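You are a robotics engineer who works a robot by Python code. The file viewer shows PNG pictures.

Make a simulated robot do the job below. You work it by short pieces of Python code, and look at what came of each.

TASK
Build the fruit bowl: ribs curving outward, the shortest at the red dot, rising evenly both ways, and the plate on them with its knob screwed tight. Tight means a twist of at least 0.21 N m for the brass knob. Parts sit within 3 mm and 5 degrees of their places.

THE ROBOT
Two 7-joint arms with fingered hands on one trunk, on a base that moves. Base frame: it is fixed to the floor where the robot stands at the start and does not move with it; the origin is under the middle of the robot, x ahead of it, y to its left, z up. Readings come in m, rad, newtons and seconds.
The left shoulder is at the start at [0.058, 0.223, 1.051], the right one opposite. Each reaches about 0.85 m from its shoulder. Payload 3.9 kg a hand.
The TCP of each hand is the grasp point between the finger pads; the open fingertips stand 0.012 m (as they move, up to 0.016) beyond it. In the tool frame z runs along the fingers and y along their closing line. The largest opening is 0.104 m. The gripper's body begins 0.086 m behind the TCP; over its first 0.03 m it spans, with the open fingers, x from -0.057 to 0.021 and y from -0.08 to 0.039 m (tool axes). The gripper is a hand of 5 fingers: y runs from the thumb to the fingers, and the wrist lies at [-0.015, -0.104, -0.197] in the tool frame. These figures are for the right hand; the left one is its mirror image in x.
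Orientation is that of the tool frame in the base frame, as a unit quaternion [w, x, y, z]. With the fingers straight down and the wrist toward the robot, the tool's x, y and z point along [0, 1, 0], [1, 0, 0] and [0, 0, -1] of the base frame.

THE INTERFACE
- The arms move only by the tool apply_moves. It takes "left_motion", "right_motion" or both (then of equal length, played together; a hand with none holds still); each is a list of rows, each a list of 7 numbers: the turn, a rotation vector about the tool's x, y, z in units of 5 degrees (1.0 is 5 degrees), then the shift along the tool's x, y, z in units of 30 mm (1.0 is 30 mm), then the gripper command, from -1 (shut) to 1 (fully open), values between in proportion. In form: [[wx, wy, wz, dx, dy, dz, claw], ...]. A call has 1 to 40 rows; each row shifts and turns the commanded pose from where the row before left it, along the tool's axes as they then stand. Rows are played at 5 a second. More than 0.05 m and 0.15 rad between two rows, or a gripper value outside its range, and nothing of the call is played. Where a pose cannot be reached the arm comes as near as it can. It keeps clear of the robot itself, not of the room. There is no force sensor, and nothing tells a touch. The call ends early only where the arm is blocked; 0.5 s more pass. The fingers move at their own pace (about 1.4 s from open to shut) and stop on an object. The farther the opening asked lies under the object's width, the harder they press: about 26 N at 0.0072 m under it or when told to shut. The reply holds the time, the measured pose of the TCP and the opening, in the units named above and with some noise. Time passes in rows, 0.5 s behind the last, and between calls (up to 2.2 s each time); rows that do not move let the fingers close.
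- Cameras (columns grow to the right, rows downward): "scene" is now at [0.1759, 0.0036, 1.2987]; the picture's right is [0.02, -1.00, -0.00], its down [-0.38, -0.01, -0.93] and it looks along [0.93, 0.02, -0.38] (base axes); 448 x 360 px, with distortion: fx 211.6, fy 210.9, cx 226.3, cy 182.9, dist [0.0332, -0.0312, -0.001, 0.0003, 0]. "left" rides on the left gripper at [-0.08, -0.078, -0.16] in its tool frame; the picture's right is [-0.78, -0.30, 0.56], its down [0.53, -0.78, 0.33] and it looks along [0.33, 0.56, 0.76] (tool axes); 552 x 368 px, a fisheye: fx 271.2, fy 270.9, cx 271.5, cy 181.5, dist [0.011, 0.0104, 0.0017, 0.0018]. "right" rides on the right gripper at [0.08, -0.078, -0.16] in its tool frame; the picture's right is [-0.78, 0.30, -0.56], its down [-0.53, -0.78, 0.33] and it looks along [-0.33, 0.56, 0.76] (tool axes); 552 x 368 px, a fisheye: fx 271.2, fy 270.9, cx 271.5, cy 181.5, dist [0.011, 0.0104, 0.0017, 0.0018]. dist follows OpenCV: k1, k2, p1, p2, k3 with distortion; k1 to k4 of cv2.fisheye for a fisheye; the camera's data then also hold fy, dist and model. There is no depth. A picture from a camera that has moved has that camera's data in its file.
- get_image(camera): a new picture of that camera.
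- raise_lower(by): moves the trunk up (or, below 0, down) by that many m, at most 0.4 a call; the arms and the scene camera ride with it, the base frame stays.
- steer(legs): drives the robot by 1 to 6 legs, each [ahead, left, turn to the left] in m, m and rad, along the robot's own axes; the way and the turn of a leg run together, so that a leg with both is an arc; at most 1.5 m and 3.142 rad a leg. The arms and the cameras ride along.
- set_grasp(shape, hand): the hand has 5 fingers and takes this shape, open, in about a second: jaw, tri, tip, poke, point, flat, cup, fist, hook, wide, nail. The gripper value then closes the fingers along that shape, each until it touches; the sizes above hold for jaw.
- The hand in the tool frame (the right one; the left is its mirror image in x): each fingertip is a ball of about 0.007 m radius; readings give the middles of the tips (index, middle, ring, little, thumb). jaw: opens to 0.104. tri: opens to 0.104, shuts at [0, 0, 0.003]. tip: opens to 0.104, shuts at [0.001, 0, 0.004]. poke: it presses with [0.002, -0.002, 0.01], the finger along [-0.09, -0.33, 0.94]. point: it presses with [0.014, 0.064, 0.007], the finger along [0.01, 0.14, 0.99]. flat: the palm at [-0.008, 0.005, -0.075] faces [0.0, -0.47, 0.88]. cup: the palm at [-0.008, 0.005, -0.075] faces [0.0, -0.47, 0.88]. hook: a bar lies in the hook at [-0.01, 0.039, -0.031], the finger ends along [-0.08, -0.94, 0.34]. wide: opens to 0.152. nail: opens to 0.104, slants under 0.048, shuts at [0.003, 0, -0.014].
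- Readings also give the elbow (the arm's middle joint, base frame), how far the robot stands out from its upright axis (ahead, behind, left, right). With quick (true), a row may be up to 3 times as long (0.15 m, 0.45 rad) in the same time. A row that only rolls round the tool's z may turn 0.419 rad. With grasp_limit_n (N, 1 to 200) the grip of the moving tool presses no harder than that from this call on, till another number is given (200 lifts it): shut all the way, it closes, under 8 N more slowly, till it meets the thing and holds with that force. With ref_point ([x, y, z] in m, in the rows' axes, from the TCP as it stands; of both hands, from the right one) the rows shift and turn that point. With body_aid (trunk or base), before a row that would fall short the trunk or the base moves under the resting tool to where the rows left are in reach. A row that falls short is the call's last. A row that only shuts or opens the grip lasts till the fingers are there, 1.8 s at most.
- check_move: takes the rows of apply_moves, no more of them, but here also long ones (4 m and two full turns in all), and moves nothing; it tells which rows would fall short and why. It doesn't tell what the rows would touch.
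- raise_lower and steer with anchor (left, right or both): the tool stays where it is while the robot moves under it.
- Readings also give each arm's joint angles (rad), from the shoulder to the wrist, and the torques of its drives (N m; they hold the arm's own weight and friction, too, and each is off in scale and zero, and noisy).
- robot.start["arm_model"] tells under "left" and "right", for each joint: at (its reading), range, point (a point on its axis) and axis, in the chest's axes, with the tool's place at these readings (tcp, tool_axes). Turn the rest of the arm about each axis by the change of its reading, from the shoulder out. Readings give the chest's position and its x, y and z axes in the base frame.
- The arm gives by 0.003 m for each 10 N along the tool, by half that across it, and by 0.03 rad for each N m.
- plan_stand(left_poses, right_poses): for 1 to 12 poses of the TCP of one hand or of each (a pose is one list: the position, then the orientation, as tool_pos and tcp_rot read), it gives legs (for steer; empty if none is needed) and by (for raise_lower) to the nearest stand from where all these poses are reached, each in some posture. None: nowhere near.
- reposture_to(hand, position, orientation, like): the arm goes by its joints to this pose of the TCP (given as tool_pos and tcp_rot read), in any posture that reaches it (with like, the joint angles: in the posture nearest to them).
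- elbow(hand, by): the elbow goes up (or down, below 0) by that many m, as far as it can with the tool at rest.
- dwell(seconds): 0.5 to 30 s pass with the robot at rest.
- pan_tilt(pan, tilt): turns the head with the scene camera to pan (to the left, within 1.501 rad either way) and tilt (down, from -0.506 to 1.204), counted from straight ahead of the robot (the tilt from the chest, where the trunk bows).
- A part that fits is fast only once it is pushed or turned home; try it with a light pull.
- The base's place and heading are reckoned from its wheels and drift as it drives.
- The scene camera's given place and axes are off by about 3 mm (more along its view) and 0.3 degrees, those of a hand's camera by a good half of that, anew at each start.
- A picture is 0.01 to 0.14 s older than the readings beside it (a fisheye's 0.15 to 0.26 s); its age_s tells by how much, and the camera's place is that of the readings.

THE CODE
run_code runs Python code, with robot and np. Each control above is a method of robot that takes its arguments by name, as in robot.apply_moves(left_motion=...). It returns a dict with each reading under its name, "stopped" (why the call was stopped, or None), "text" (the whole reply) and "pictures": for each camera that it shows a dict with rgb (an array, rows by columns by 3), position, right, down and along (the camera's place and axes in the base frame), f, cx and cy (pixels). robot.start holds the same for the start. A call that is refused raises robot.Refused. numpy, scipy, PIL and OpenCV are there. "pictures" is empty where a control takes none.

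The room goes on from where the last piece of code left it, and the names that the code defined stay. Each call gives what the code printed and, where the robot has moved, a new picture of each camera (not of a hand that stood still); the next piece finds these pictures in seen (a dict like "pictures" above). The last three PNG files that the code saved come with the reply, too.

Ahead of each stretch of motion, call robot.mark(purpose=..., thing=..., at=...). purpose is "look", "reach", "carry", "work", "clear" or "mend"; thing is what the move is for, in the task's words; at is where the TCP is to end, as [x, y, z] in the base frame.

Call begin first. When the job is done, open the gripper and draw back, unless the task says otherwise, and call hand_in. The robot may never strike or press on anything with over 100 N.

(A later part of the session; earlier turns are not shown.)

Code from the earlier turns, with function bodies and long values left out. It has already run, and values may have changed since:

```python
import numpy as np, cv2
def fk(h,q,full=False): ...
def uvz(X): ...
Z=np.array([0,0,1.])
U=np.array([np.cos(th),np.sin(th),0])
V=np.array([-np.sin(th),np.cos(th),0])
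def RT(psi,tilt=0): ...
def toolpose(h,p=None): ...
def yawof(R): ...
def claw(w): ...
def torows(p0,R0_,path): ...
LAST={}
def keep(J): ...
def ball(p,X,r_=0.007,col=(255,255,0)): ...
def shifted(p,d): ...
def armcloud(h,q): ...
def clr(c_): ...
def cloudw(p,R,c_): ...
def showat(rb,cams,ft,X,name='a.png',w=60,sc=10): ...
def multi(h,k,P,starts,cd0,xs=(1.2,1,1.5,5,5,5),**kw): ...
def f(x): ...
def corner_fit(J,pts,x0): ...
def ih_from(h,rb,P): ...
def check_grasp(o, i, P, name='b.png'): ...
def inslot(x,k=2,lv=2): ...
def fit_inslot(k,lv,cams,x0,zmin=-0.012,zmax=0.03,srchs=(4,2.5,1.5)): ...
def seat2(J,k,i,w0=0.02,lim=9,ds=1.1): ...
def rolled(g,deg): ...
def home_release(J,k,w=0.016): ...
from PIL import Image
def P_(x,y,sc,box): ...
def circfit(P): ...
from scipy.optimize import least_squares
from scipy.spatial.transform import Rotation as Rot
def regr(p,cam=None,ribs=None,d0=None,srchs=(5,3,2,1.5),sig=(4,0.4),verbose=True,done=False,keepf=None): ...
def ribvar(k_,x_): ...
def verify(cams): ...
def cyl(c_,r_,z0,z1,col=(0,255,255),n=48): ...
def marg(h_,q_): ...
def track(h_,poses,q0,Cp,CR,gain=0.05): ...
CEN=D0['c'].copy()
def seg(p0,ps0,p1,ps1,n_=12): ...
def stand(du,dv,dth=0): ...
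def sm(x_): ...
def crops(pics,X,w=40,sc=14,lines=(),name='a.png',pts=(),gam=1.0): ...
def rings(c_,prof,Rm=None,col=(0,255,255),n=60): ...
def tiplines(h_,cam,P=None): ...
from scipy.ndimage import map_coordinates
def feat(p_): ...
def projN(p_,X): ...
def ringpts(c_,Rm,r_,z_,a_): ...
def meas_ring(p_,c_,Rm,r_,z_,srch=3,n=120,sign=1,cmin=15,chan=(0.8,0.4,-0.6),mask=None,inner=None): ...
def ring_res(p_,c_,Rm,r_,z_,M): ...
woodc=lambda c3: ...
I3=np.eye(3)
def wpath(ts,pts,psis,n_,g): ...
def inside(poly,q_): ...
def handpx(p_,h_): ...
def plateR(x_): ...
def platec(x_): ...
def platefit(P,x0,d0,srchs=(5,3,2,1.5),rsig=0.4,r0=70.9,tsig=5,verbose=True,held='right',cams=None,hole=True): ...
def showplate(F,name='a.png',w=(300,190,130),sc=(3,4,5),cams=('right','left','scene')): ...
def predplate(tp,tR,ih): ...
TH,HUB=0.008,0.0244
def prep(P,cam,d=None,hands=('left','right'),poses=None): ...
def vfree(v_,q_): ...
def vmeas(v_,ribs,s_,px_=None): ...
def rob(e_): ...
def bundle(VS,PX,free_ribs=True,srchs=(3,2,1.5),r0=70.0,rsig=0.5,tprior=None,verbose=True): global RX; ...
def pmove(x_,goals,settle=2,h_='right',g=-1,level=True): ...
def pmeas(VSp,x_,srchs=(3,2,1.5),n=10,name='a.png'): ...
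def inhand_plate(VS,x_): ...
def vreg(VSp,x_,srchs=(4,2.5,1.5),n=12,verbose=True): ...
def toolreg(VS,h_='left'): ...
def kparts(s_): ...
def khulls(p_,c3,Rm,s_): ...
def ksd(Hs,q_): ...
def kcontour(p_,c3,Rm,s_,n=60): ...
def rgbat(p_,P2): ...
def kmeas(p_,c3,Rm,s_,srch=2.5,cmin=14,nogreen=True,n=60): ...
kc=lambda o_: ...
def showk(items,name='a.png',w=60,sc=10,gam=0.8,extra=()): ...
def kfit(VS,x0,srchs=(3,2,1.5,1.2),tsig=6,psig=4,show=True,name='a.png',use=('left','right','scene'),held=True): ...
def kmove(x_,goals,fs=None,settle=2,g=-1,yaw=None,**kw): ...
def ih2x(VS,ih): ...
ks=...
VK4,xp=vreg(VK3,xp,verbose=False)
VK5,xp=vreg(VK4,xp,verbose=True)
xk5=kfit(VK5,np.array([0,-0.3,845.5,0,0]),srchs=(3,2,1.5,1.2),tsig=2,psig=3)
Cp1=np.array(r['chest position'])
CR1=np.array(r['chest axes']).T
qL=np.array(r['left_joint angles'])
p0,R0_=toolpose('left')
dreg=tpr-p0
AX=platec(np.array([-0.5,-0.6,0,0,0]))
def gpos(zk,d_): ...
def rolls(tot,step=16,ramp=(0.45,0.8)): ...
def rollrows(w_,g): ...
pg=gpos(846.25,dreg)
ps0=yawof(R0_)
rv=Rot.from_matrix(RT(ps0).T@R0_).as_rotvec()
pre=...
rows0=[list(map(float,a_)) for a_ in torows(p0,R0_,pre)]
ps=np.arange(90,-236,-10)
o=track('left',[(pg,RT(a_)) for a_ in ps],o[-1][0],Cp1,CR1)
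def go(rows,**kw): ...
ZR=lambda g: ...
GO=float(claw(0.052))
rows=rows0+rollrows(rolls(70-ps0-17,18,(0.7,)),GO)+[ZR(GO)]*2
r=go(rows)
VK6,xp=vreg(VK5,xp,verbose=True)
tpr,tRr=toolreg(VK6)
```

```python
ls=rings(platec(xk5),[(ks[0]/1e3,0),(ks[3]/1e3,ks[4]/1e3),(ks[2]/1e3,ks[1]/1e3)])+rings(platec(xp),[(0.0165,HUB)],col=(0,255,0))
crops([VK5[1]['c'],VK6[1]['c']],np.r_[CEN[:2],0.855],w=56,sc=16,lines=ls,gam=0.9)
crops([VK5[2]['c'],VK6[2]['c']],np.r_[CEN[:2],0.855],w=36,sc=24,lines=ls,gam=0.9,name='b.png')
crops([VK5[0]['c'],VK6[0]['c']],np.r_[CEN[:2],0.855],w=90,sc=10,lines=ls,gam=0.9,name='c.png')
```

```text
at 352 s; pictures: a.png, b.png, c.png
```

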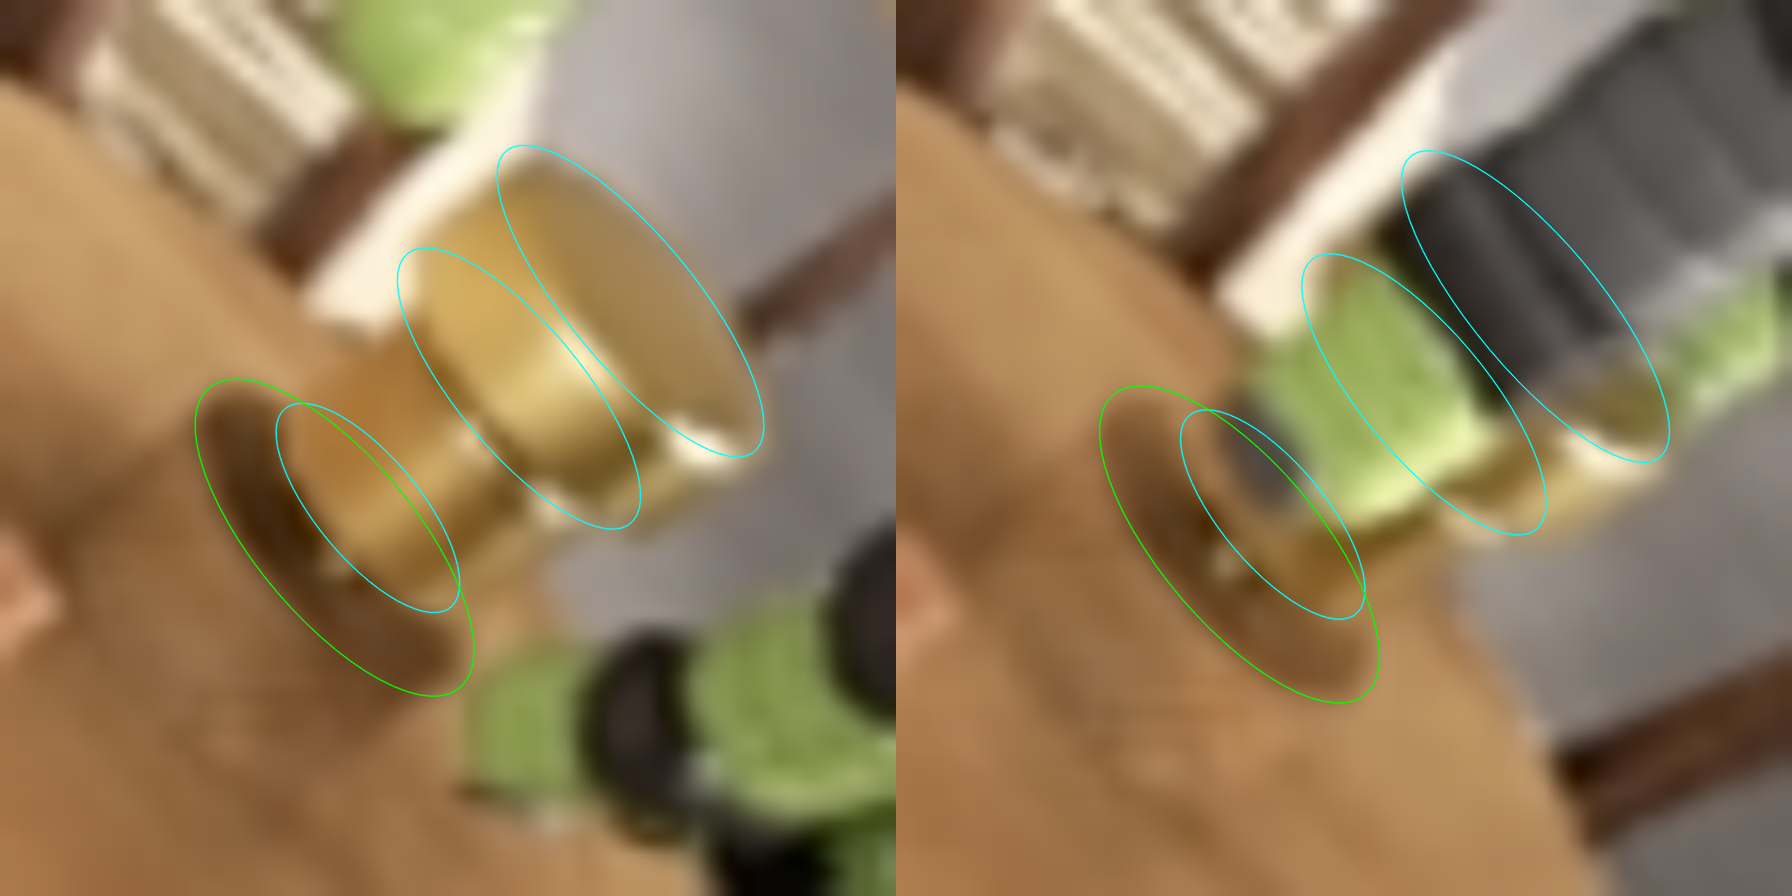

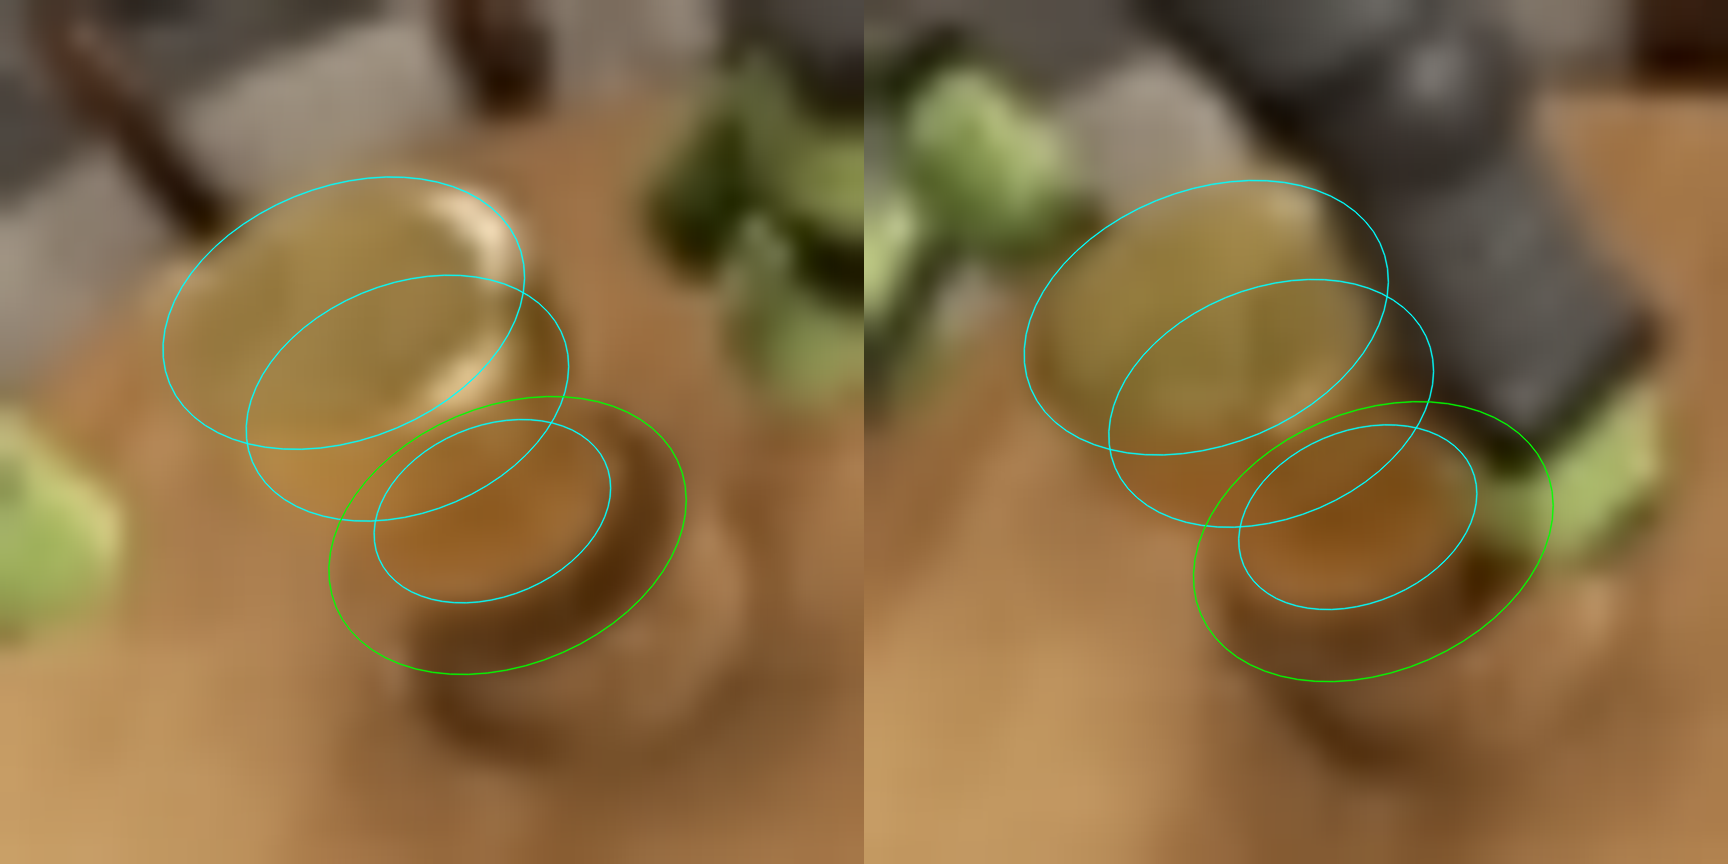

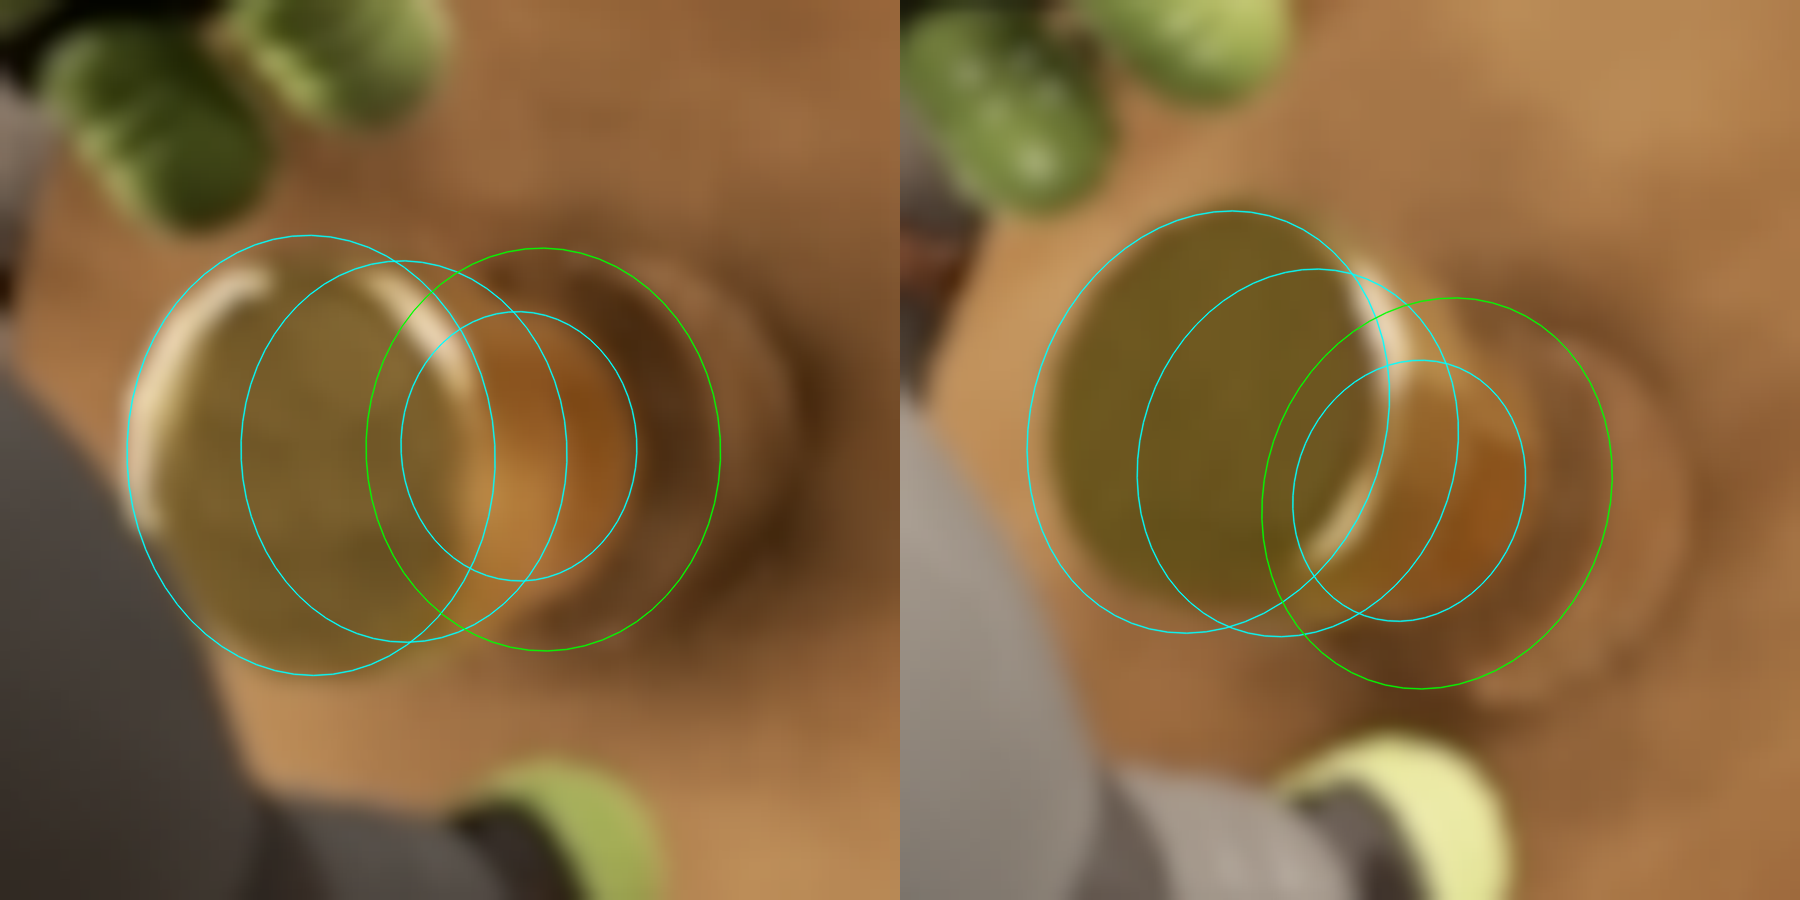

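```python
def shiftrow(du,dv,dz,g):
    tp,tR=toolpose('left'); d_=tR.T@(du*U+dv*V+dz*Z)/30
    return [0,0,0,float(d_[0]),float(d_[1]),float(d_[2]),float(g)]
robot.mark(purpose='work',thing='screw the brass knob down',at=list(map(float,np.r_[AX[:2],0.874])))
w_=rolls(-270,15)
rows=[shiftrow(1.2,0,0,claw(0.04)),ZR(-1),[0,0,0,0,0,0.8/30,-1]]+rollrows(w_,-1)+[ZR(-1)]
print(len(rows),w_.round(1))
r=go(rows,grasp_limit_n=10); print(r['left_fingertips'])
VK7,xp=vreg(VK6,xp,verbose=True)
tpr,tRr=toolreg(VK7); print('tool in bowl frame',((uvz(tpr)-uvz(np.r_[AX[:2],0]))*1000).round(1))
def kview(VS,z_,name='a.png',xy=(-0.3,-0.6)):
    ls=rings(platec(np.r_[xy,z_,0,0]),[(ks[0]/1e3,0),(ks[3]/1e3,ks[4]/1e3)])+rings(platec(xp),[(0.0165,HUB)],col=(0,255,0))
    crops([v_['c'] for v_ in VS],np.r_[CEN[:2],0.856],w=(90,56,36),sc=(7,14,16),lines=ls,gam=0.9,name=name)
kview(VK7,845.8)
```

```text
24 [ -6.6 -11.7 -14.6 -14.6 -14.6 -14.6 -14.6 -14.6 -14.6 -14.6 -14.6 -14.6 -14.6 -14.6 -14.6 -14.6 -14.6 -14.6 -11.7  -6.6]
t 358.4 stopped None tcp [  0.1  -0.4 873.8] psi 159.9 tilt [-0.04 -0.29] w 0.023 
  q [2.08, 0.663, -2.0, 1.587, 2.143, -1.929, -2.637] tau [13.79, -2.19, 6.09, -1.38, 0.02, -0.72, -0.06]
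[[-0.0087, 0.0185, 0.0042], [0.0095, 0.017, 0.0031], [0.0252, -0.004, -0.0646], [0.037, -0.006, -0.0706], [-0.0007, -0.0211, 0.0028]]
   left 1 [-1.36  0.1  -1.1  -0.04  0.25  0.61] bias -0.22 ribs 412 0.29 disc 6 -0.64 rim 63 0.03
   right 1 [ 0.73  1.78 -1.   -0.15  0.29  0.19] bias -0.17 ribs 252 0.14 disc 0  rim 93 0.11
   scene 1 [ 0.65  2.66  0.25 -0.07 -0.15  0.11] bias -0.12 ribs 381 0.15 disc 3 -0.30 rim 54 0.07
plate h [ -0.42  -0.43 817.15  -0.25   0.08  70.01] sd [0.08 0.07 0.12 0.11 0.12 0.04]
tool in bowl frame [ -1.   -0.5 872.7]
at 358 s; pictures: scene, left, a.png
```

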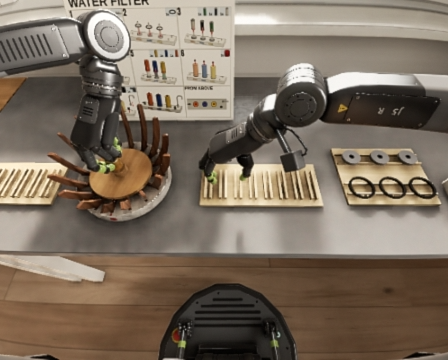

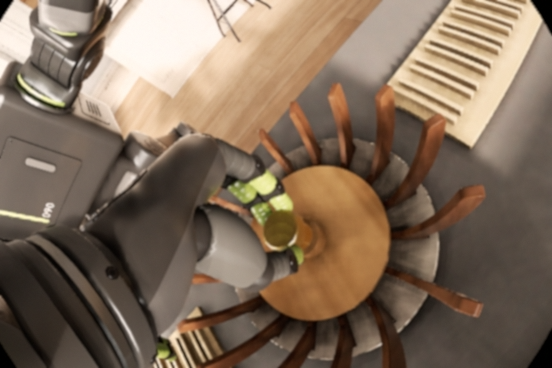

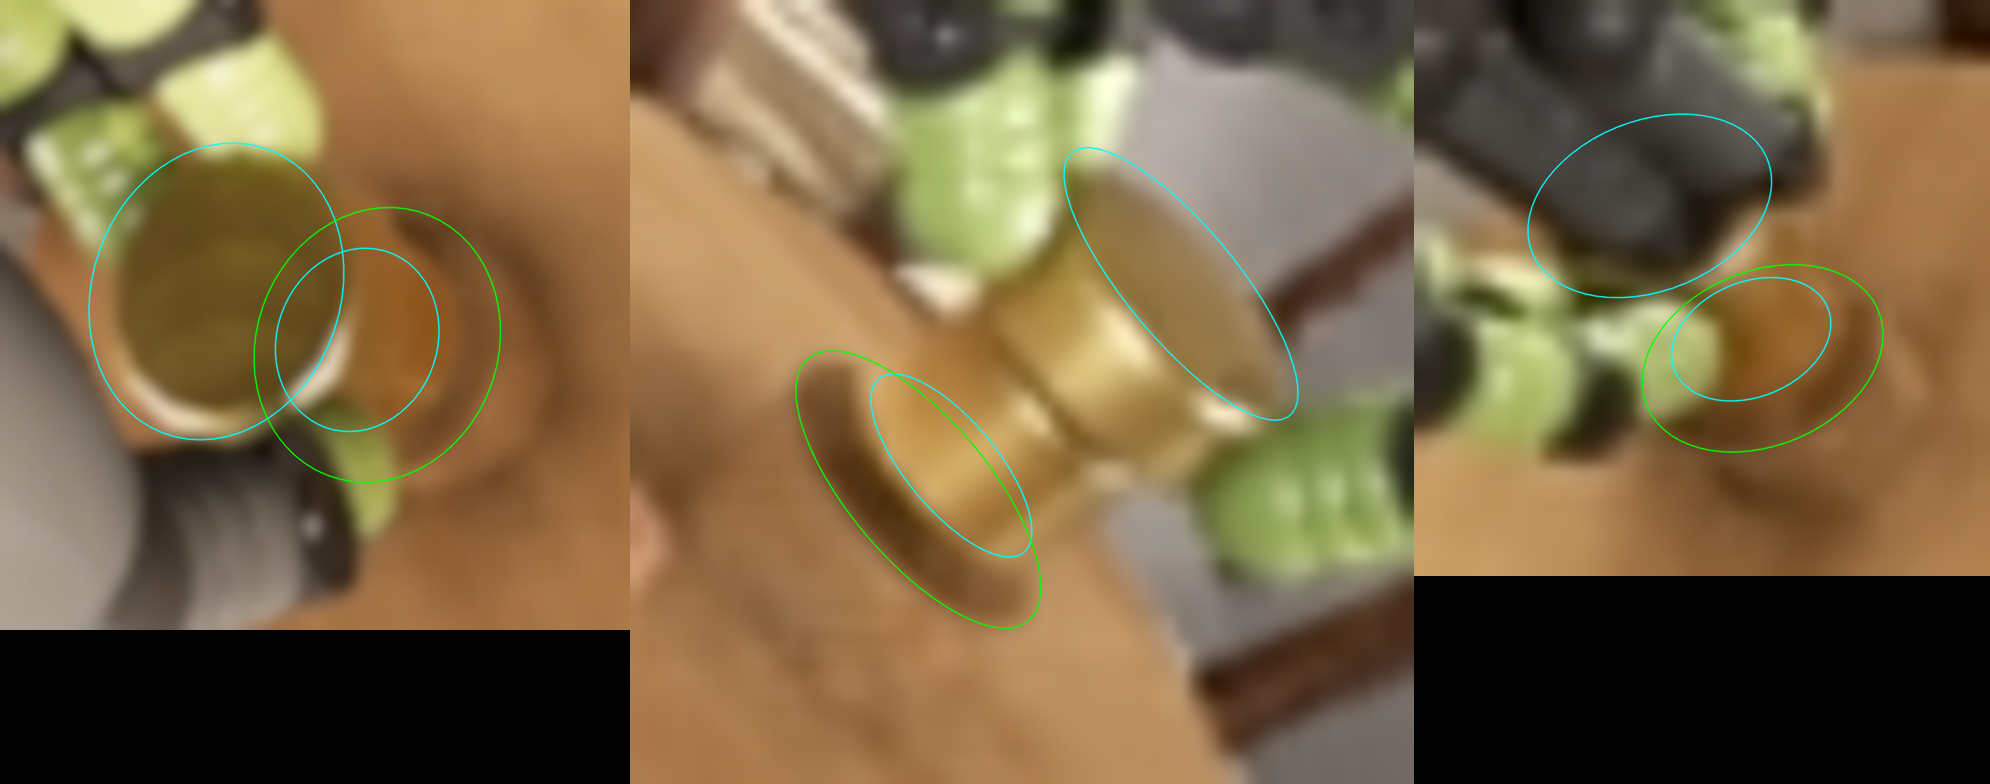

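```python
def kz(VS,z0,xy=(-0.5,-0.7),cams=('right',)):
    out=[]
    for v_ in VS:
        if v_['cam'] not in cams: continue
        x_=np.r_[xy,z0,0,0].astype(float)
        for sr in (2.5,1.5,1.2):
            M=kmeas(v_['c'],platec(x_),I3,ks,sr,n=120,cmin=12)
            x_[:3]=least_squares(lambda y_:np.r_[rob(ksd(khulls(v_['c'],platec(np.r_[y_,0,0]),I3,ks),M)/0.35),(y_[:2]-xy)/0.05],x_[:3],max_nfev=20).x
        out.append(round(float(x_[2]),2))
    return out
print(kz(VK5,846,cams=('left','right','scene')),kz(VK6,846,cams=('left','right','scene')),kz(VK7,844.5,cams=('left','right')))
def aligned(VS,cam='right',half=0.03,res=0.0001):
    """the view resampled on a vertical plane through the stud"""
    p_=[v_['c'] for v_ in VS if v_['cam']==cam][0]; d_=AX-p_['position']; d_[2]=0; d_/=np.linalg.norm(d_); ex=np.cross(d_,Z)
    xs=np.arange(-half,half,res); zs=np.arange(0.886,0.826,-res)
    X=np.r_[AX[:2],0]+xs[None,:,None]*ex+zs[:,None,None]*Z
    q_=projN(p_,X.reshape(-1,3)); img=np.asarray(p_['rgb'],float)
    im=np.stack([map_coordinates(img[...,k2],[q_[:,1],q_[:,0]],order=3) for k2 in range(3)],1).reshape(len(zs),len(xs),3)
    im=np.clip(im,0,255).astype(np.uint8)
    for z_ in np.arange(0.83,0.886,0.005): im[int(round((0.886-z_)/res)),::8]=(0,255,255)
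    return im
Image.fromarray(np.hstack([aligned(VK5),aligned(VK7)])).save('a.png')
```

```text
[845.58, 846.44, 845.77] [844.28, 846.57, 845.31] [841.08, 844.6]
at 358 s; pictures: a.png
```

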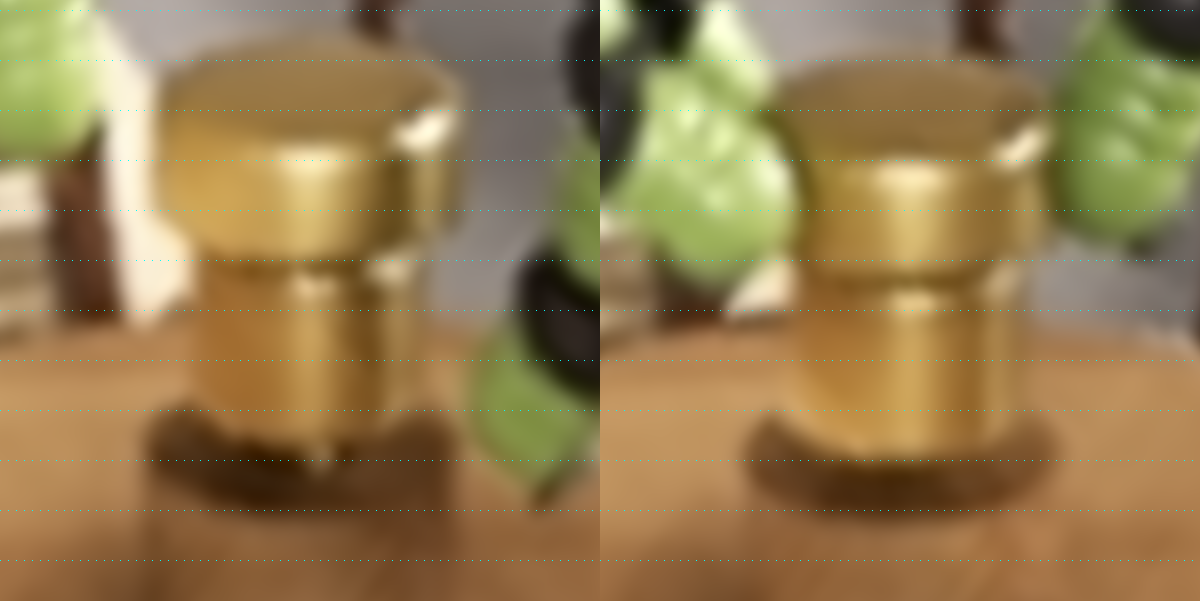

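```python
GO=float(claw(0.045))
wb=rolls(270,22.5,(0.6,)); w_=rolls(-270,16)
rows=[ZR(GO),[0,0,0,0,0,0.7/30,GO]]+rollrows(wb,GO)+[ZR(GO),ZR(-1),[0,0,0,0,0,0.8/30,-1]]+rollrows(w_,-1)+[ZR(-1)]
print(len(rows),wb.max(),w_.min())
r=go(rows,grasp_limit_n=10); print(r['left_fingertips'])
VK8,xp=vreg(VK7,xp,verbose=True)
tpr,tRr=toolreg(VK8); print('tool in bowl frame',((uvz(tpr)-uvz(np.r_[AX[:2],0]))*1000).round(1))
print(kz(VK8,843))
Image.fromarray(np.hstack([aligned(VK5),aligned(VK7),aligned(VK8)])).save('a.png')
```

```text
38 22.13114754098361 -15.428571428571429
t 368.7 stopped None tcp [  0.6  -0.8 872.1] psi 159.9 tilt [-0.24 -0.08] w 0.0226 
  q [2.059, 0.665, -1.974, 1.585, 2.131, -1.944, -2.627] tau [14.08, -2.6, 5.52, -0.72, 0.23, -0.63, -0.13]
[[-0.0087, 0.0185, 0.0042], [0.0095, 0.017, 0.0031], [0.0252, -0.004, -0.0646], [0.0365, -0.0047, -0.0701], [-0.0007, -0.0211, 0.0028]]
   left 1 [-1.5   0.42 -0.24 -0.05 -0.    1.96] bias -0.25 ribs 394 0.30 disc 6 -0.64 rim 63 0.03
   right 1 [-0.28  1.79 -1.36 -0.16  0.36  0.22] bias -0.18 ribs 248 0.14 disc 0  rim 87 0.12
   scene 1 [ 0.75  2.71  0.3  -0.04 -0.16  0.11] bias -0.11 ribs 382 0.15 disc 2 -0.42 rim 53 0.10
plate h [ -0.41  -0.4  817.24  -0.23   0.18  70.01] sd [0.09 0.07 0.12 0.11 0.12 0.04]
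tool in bowl frame [ -0.9  -0.7 871.9]
[843.99]
at 369 s; pictures: scene, a.png
```

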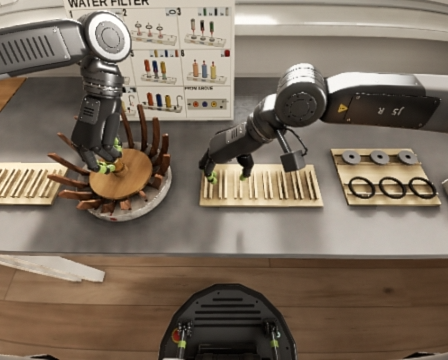

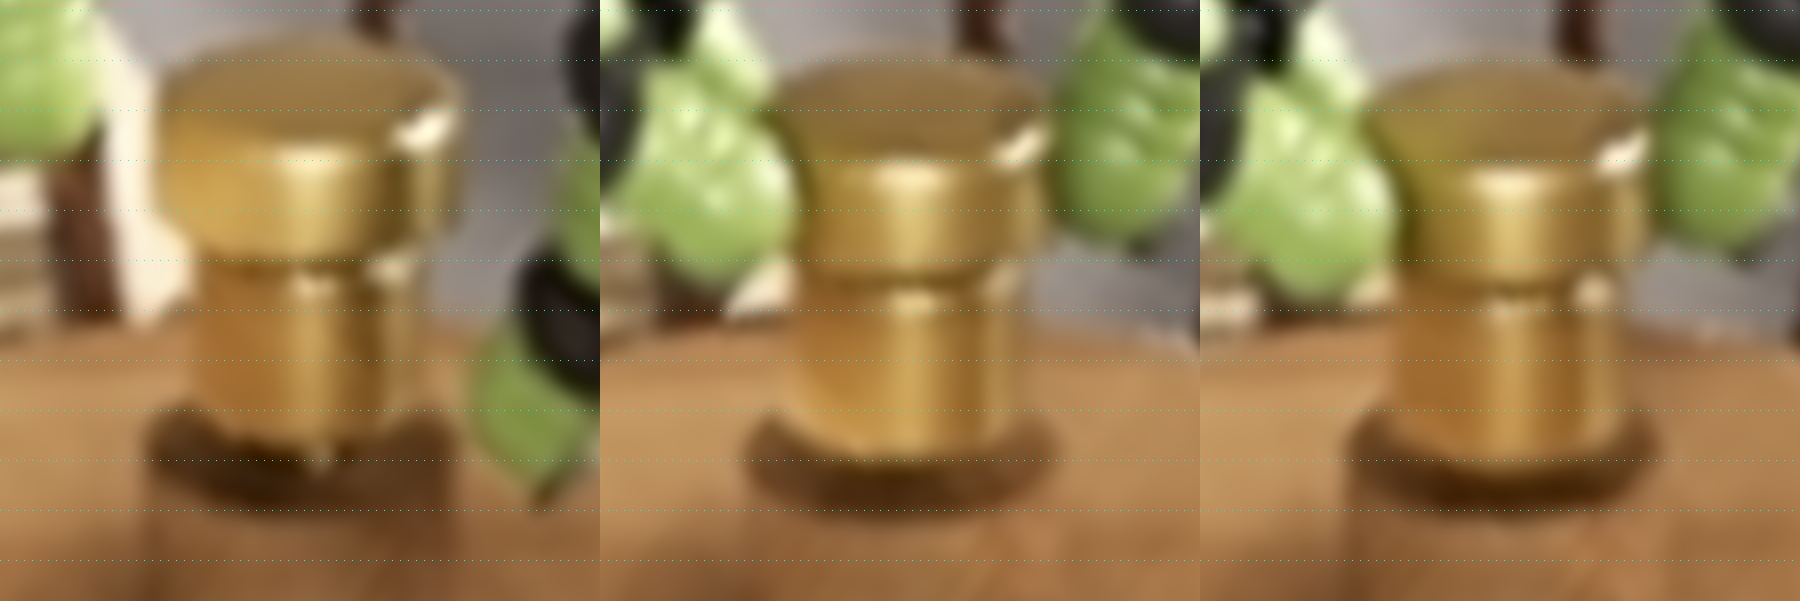

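```python
def taus(n=20):
    T=[robot.get_image(camera='scene').get('left_joint torques') for _ in range(n)]
    return np.array(T,float)
try:
    T8=taus(); print(T8.mean(0).round(2),T8.std(0).round(2))
except Exception as ex: print(ex)
rows=[ZR(GO)]+rollrows(wb,GO)+[ZR(GO),ZR(-1),[0,0,0,0,0,0.7/30,-1]]+rollrows(w_,-1)+[ZR(-1)]*2
r=go(rows,grasp_limit_n=10); print(r['left_fingertips'])
VK9,xp=vreg(VK7,xp,verbose=True)
tpr,tRr=toolreg(VK9); print('tool in bowl frame',((uvz(tpr)-uvz(np.r_[AX[:2],0]))*1000).round(1))
print(kz(VK9,843))
try:
    T9=taus(); print(T9.mean(0).round(2),T9.std(0).round(2))
except Exception as ex: print(ex)
Image.fromarray(np.hstack([aligned(VK7),aligned(VK8),aligned(VK9)])).save('a.png')
```

```text
nan nan
t 378.9 stopped None tcp [ -0.    0.  871.3] psi 160.1 tilt [-0.27 -0.12] w 0.0231 
  q [2.054, 0.67, -1.96, 1.585, 2.126, -1.951, -2.621] tau [13.63, -3.19, 6.1, -0.5, 0.84, -0.66, -0.22]
[[-0.0104, 0.0171, 0.0044], [0.0096, 0.0175, 0.0039], [0.0248, -0.0046, -0.0654], [0.0365, -0.0047, -0.0701], [-0.0007, -0.0211, 0.0028]]
   left 1 [-0.62  0.12 -0.55 -0.1   0.03  0.04] bias -0.22 ribs 419 0.28 disc 4 -0.64 rim 62 0.04
   right 1 [-0.17  1.83 -2.04 -0.15  0.39  0.19] bias -0.19 ribs 239 0.13 disc 0  rim 92 0.10
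   scene 1 [ 0.73  2.67  0.21  0.01 -0.25  0.08] bias -0.11 ribs 389 0.14 disc 3 -0.25 rim 54 0.08
plate h [ -0.43  -0.43 817.24  -0.22   0.12  70.01] sd [0.08 0.07 0.12 0.11 0.12 0.04]
tool in bowl frame [ -0.6   0.1 870.7]
[843.05]
nan nan
at 379 s; pictures: scene, a.png
```

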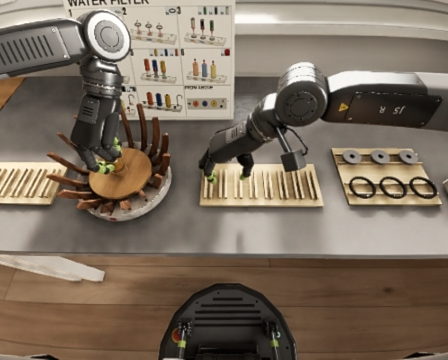

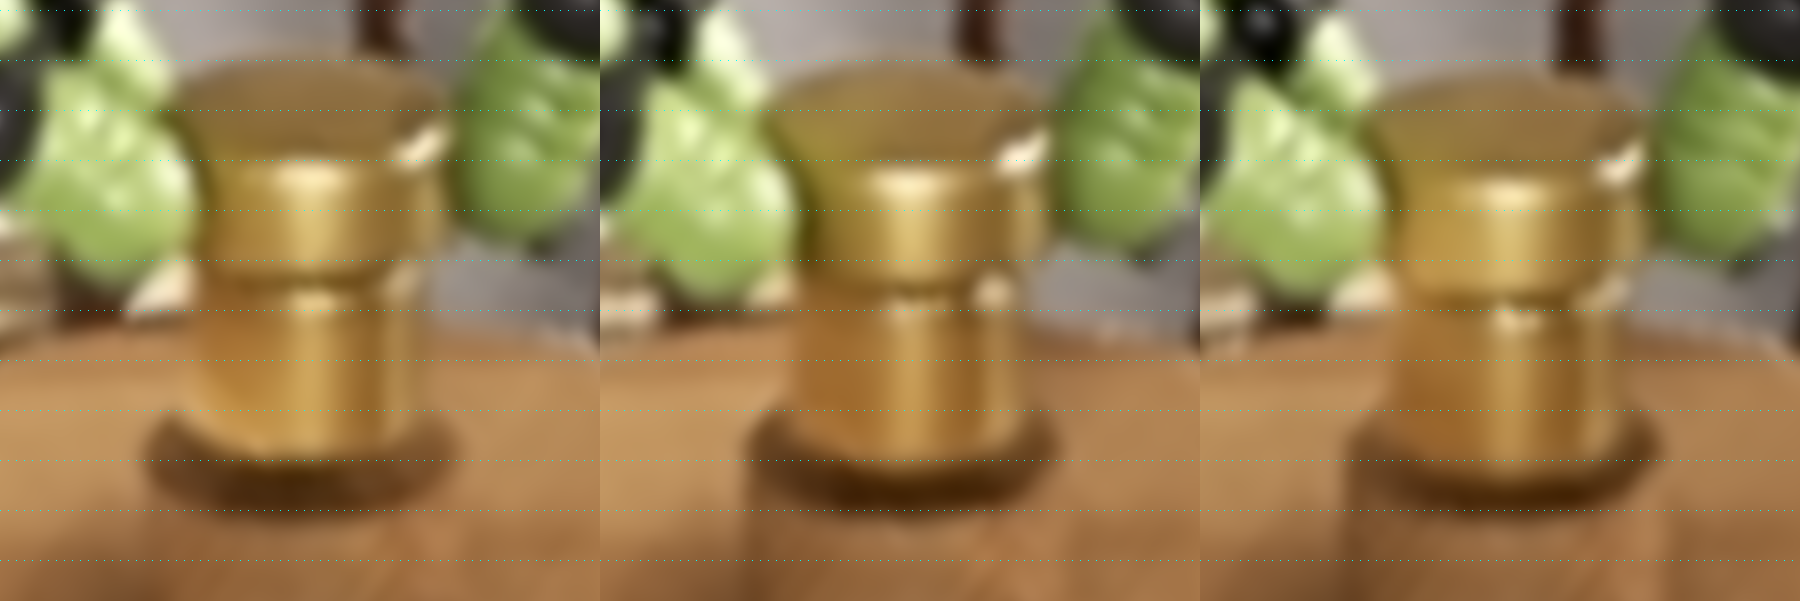

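```python
g_=robot.get_image(camera='scene'); print(list(g_.keys()))
rows=[ZR(GO),shiftrow(0.3,-0.5,0,GO)]+rollrows(wb,GO)+[ZR(GO),ZR(-1),[0,0,0,0,0,0.8/30,-1]]+rollrows(w_,-1)+[ZR(-1)]*2
print(len(rows))
r=go(rows,grasp_limit_n=10); print(r['left_fingertips'])
VK10,xp=vreg(VK9,xp,verbose=True)
tpr,tRr=toolreg(VK10); print('tool in bowl frame',((uvz(tpr)-uvz(np.r_[AX[:2],0]))*1000).round(1))
print(kz(VK10,842))
ck=robot.check_move(left_motion=[ZR(-1)]); print(list(ck.keys()))
Image.fromarray(np.hstack([aligned(VK8),aligned(VK9),aligned(VK10)])).save('a.png')
```

```text
['stopped', 'text', 'taken', 'pictures']
39
t 389.4 stopped None tcp [  1.9  -0.1 870.4] psi 160.2 tilt [-0.33 -0.44] w 0.0252 
  q [2.04, 0.674, -1.943, 1.581, 2.121, -1.96, -2.618] tau [13.31, -4.28, 6.67, -0.21, 1.22, -0.08, -0.34]
[[-0.0088, 0.0178, 0.0037], [0.01, 0.0196, 0.0039], [0.0248, -0.0044, -0.0648], [0.0371, -0.0049, -0.0702], [0.0, -0.0191, 0.0029]]
   left 1 [-1.71  1.02 -0.54 -0.15  0.11  0.22] bias -0.21 ribs 402 0.26 disc 5 -0.63 rim 61 0.04
   right 1 [ 0.71  2.64 -0.9  -0.12  0.36  0.12] bias -0.19 ribs 249 0.15 disc 0  rim 92 0.09
   scene 1 [ 0.85  2.89  0.04  0.05 -0.17  0.15] bias -0.11 ribs 381 0.15 disc 4 -1.01 rim 54 0.11
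plate h [ -0.47  -0.56 817.24  -0.35   0.22  70.  ] sd [0.09 0.08 0.12 0.11 0.12 0.04]
tool in bowl frame [  0.1   0.6 869.8]
[842.07]
['stopped', 'text', 'every row is in reach', 'left fingertips at the last pose, as now bent (base frame)', 'pictures']
at 389 s; pictures: scene, a.png
```

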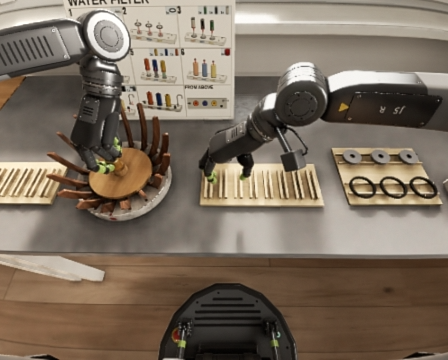

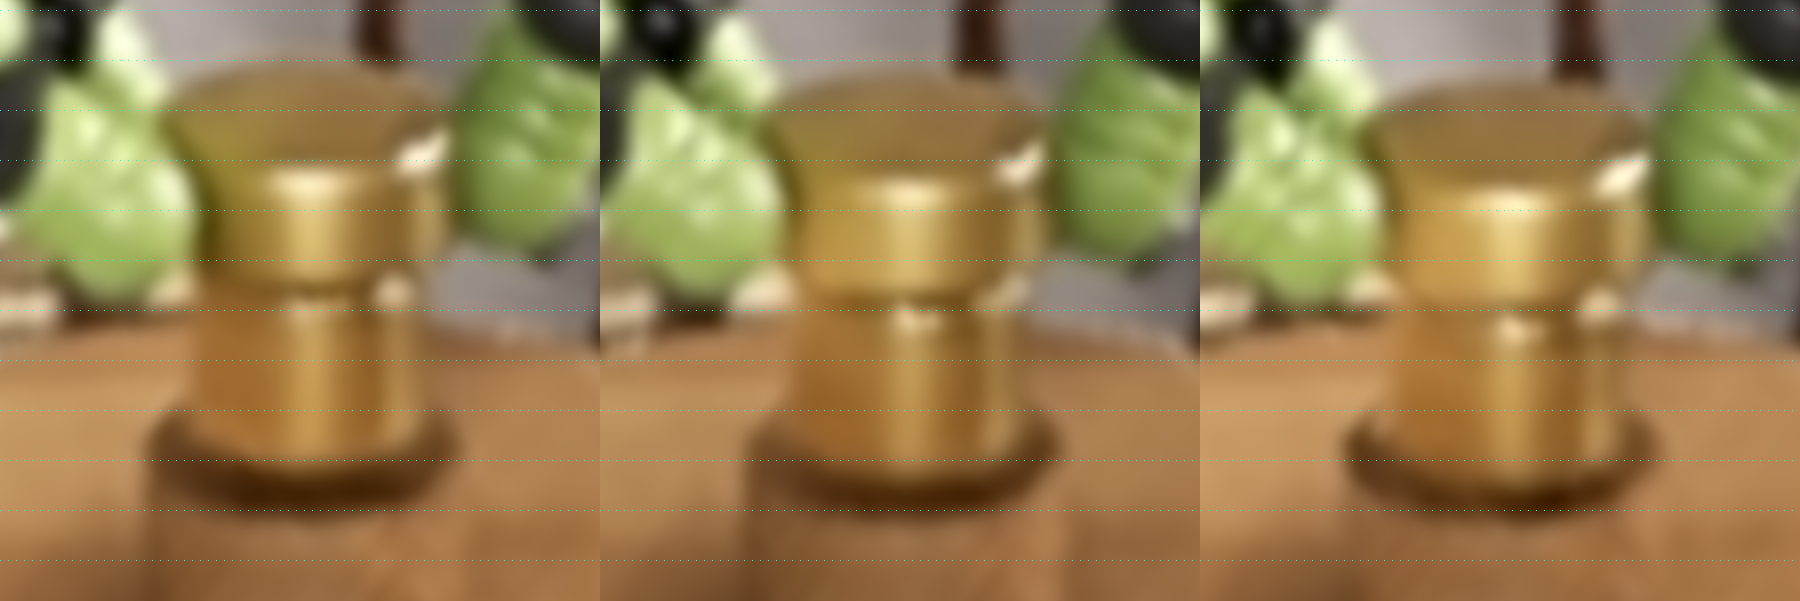

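```python
def jac(q_,r_):
    Cp=np.array(r_['chest position']); CR=np.array(r_['chest axes']).T; q_=np.array(q_,float)
    p0,R0_=fk('left',q_); J=np.zeros((6,7))
    for i_ in range(7):
        dq=np.zeros(7); dq[i_]=1e-5; p1,R1=fk('left',q_+dq)
        J[:3,i_]=CR@(p1-p0)/1e-5; J[3:,i_]=CR@Rot.from_matrix(R1@R0_.T).as_rotvec()/1e-5
    T=np.c_[U,V,Z].T
    return np.vstack([T@J[:3],T@J[3:]])
TS=np.array([0.4,0.4,0.4,0.3,0.1,0.1,0.03])
def wrench(dt,q_,r_):
    J=jac(q_,r_); A=np.vstack([J.T/TS[:,None],np.diag([1/20,1/20,1/20,1/0.08,1/0.08,1/2])]); b_=np.r_[dt/TS,np.zeros(6)]
    w2=np.linalg.lstsq(A,b_,rcond=None)[0]; return w2,np.sqrt(np.diag(np.linalg.inv(A.T@A))),dt-J.T@w2
TE=np.array([[13.79,-2.19,6.09,-1.38,0.02,-0.72,-0.06],[14.08,-2.6,5.52,-0.72,0.23,-0.63,-0.13],[13.63,-3.19,6.1,-0.5,0.84,-0.66,-0.22],[13.31,-4.28,6.67,-0.21,1.22,-0.08,-0.34]])
q_=r['left_joint angles']; print(jac(q_,r).T.round(3))
for t_ in TE[1:]: print([a_.round(2) for a_ in wrench(t_-TE[0],q_,r)])
for q_ in ([1.74,1.35,-1.51,2.11,1.69,-0.98,-0.14],[1.85,1.19,-1.65,1.82,2.16,-1.23,-1.04],[1.76,1.31,-1.52,2.32,1.12,-1.2,0.92]): print(wrench(np.zeros(7),q_,r)[1].round(3))
```

```text
[[ 0.176  0.001  0.377  0.007 -1.    -0.   ]
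 [-0.03   0.309 -0.009 -0.292 -0.002  0.956]
 [ 0.118 -0.216  0.213 -0.743 -0.629 -0.228]
 [-0.223 -0.102 -0.043  0.053  0.285 -0.957]
 [-0.152 -0.147  0.037 -0.66   0.73   0.18 ]
 [ 0.119 -0.16  -0.097 -0.667 -0.679  0.308]
 [ 0.001  0.037  0.009  0.571 -0.201  0.796]]
[array([-0.9 , -0.92, -0.32,  0.02, -0.02, -0.06]), array([0.61, 0.51, 0.72, 0.07, 0.08, 0.06]), array([ 0.55, -0.09, -0.61,  0.3 , -0.01,  0.03,  0.  ])]
[array([-2.68, -2.73,  0.35,  0.  ,  0.  , -0.08]), array([0.61, 0.51, 0.72, 0.07, 0.08, 0.06]), array([ 0.19, -0.16, -0.35, -0.06,  0.01,  0.  , -0.  ])]
[array([-2.46, -5.83, -0.42,  0.01,  0.01, -0.08]), array([0.61, 0.51, 0.72, 0.07, 0.08, 0.06]), array([ 0.12, -0.28, -0.31, -0.07,  0.01, -0.01,  0.  ])]
[0.652 0.591 0.883 0.076 0.077 0.061]
[0.53  0.578 0.763 0.074 0.078 0.057]
[0.783 0.522 0.989 0.076 0.077 0.058]
at 389 s; pictures: none, as the robot has not moved
```

```python
robot.mark(purpose='work',thing='screw the brass knob tight',at=list(map(float,np.r_[AX[:2],0.870])))
r=go([ZR(GO)],grasp_limit_n=10); T_open160=np.array(r['left_joint torques'])
print([a_.round(2) for a_ in wrench(TE[3]-T_open160,r['left_joint angles'],r)])
tp,tR=toolpose('left'); off=(uvz(tp)-uvz(np.r_[AX[:2],0]))*1000
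du_,dv_=np.clip(0.4-off[0],-1.5,1.5),np.clip(-0.6-off[1],-1.5,1.5); print(du_,dv_)
rows=[shiftrow(du_,dv_,0,GO)]+rollrows(wb,GO)+[ZR(GO),ZR(-1),[0,0,0,0,0,0.3/30,-1]]+rollrows(rolls(-130,15),-1)+[ZR(-1)]*2
r=go(rows,grasp_limit_n=10); print(r['left_fingertips'])
VK11,xp=vreg(VK5,xp,verbose=True)
tpr,tRr=toolreg(VK11); print('tool in bowl frame',((uvz(tpr)-uvz(np.r_[AX[:2],0]))*1000).round(1))
print(kz(VK11,841.6))
Image.fromarray(np.hstack([aligned(VK9),aligned(VK10),aligned(VK11)])).save('a.png')
```

```text
t 391.0 stopped None tcp [  1.1  -0.1 869.8] psi 160.2 tilt [-0.26 -0.17] w 0.045 
  q [2.04, 0.672, -1.941, 1.583, 2.119, -1.958, -2.613] tau [14.3, -1.81, 6.09, -0.85, 0.31, -0.78, -0.13]
[array([-1.36, -5.32, -1.26,  0.05,  0.02, -0.04]), array([0.61, 0.51, 0.72, 0.07, 0.08, 0.05]), array([-0.25, -0.82, -0.1 , -0.3 , -0.01, -0.05,  0.  ])]
-0.6874542085171352 -0.49939452594235123
t 398.7 stopped None tcp [  0.1  -0.8 868.6] psi -60.0 tilt [ 0.31 -0.44] w 0.0249 
  q [2.222, 1.293, -2.065, 2.046, 1.934, -0.878, -0.443] tau [8.73, -6.0, 7.85, 0.87, 0.84, 1.19, -0.09]
[[-0.0089, 0.0177, 0.0042], [0.0078, 0.018, 0.0038], [0.0251, -0.0035, -0.0661], [0.0365, -0.0059, -0.07], [0.0, -0.0204, 0.0021]]
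   left 1 [ 1.99  0.76  0.7   0.19 -0.35  0.52] bias -0.15 ribs 337 0.19 disc 6 -0.48 rim 62 0.05
   right 1 [ 0.23  2.45 -0.7  -0.16  0.36  0.13] bias -0.16 ribs 251 0.13 disc 0  rim 88 0.07
   scene 1 [ 0.56  2.86  0.63  0.05 -0.23  0.13] bias -0.13 ribs 384 0.15 disc 5 -0.06 rim 62 0.10
plate h [ -0.37  -0.31 817.38  -0.31   0.23  70.03] sd [0.09 0.07 0.13 0.1  0.12 0.04]
tool in bowl frame [  1.5   0.2 869.3]
[841.35]
at 399 s; pictures: scene, left, a.png
```

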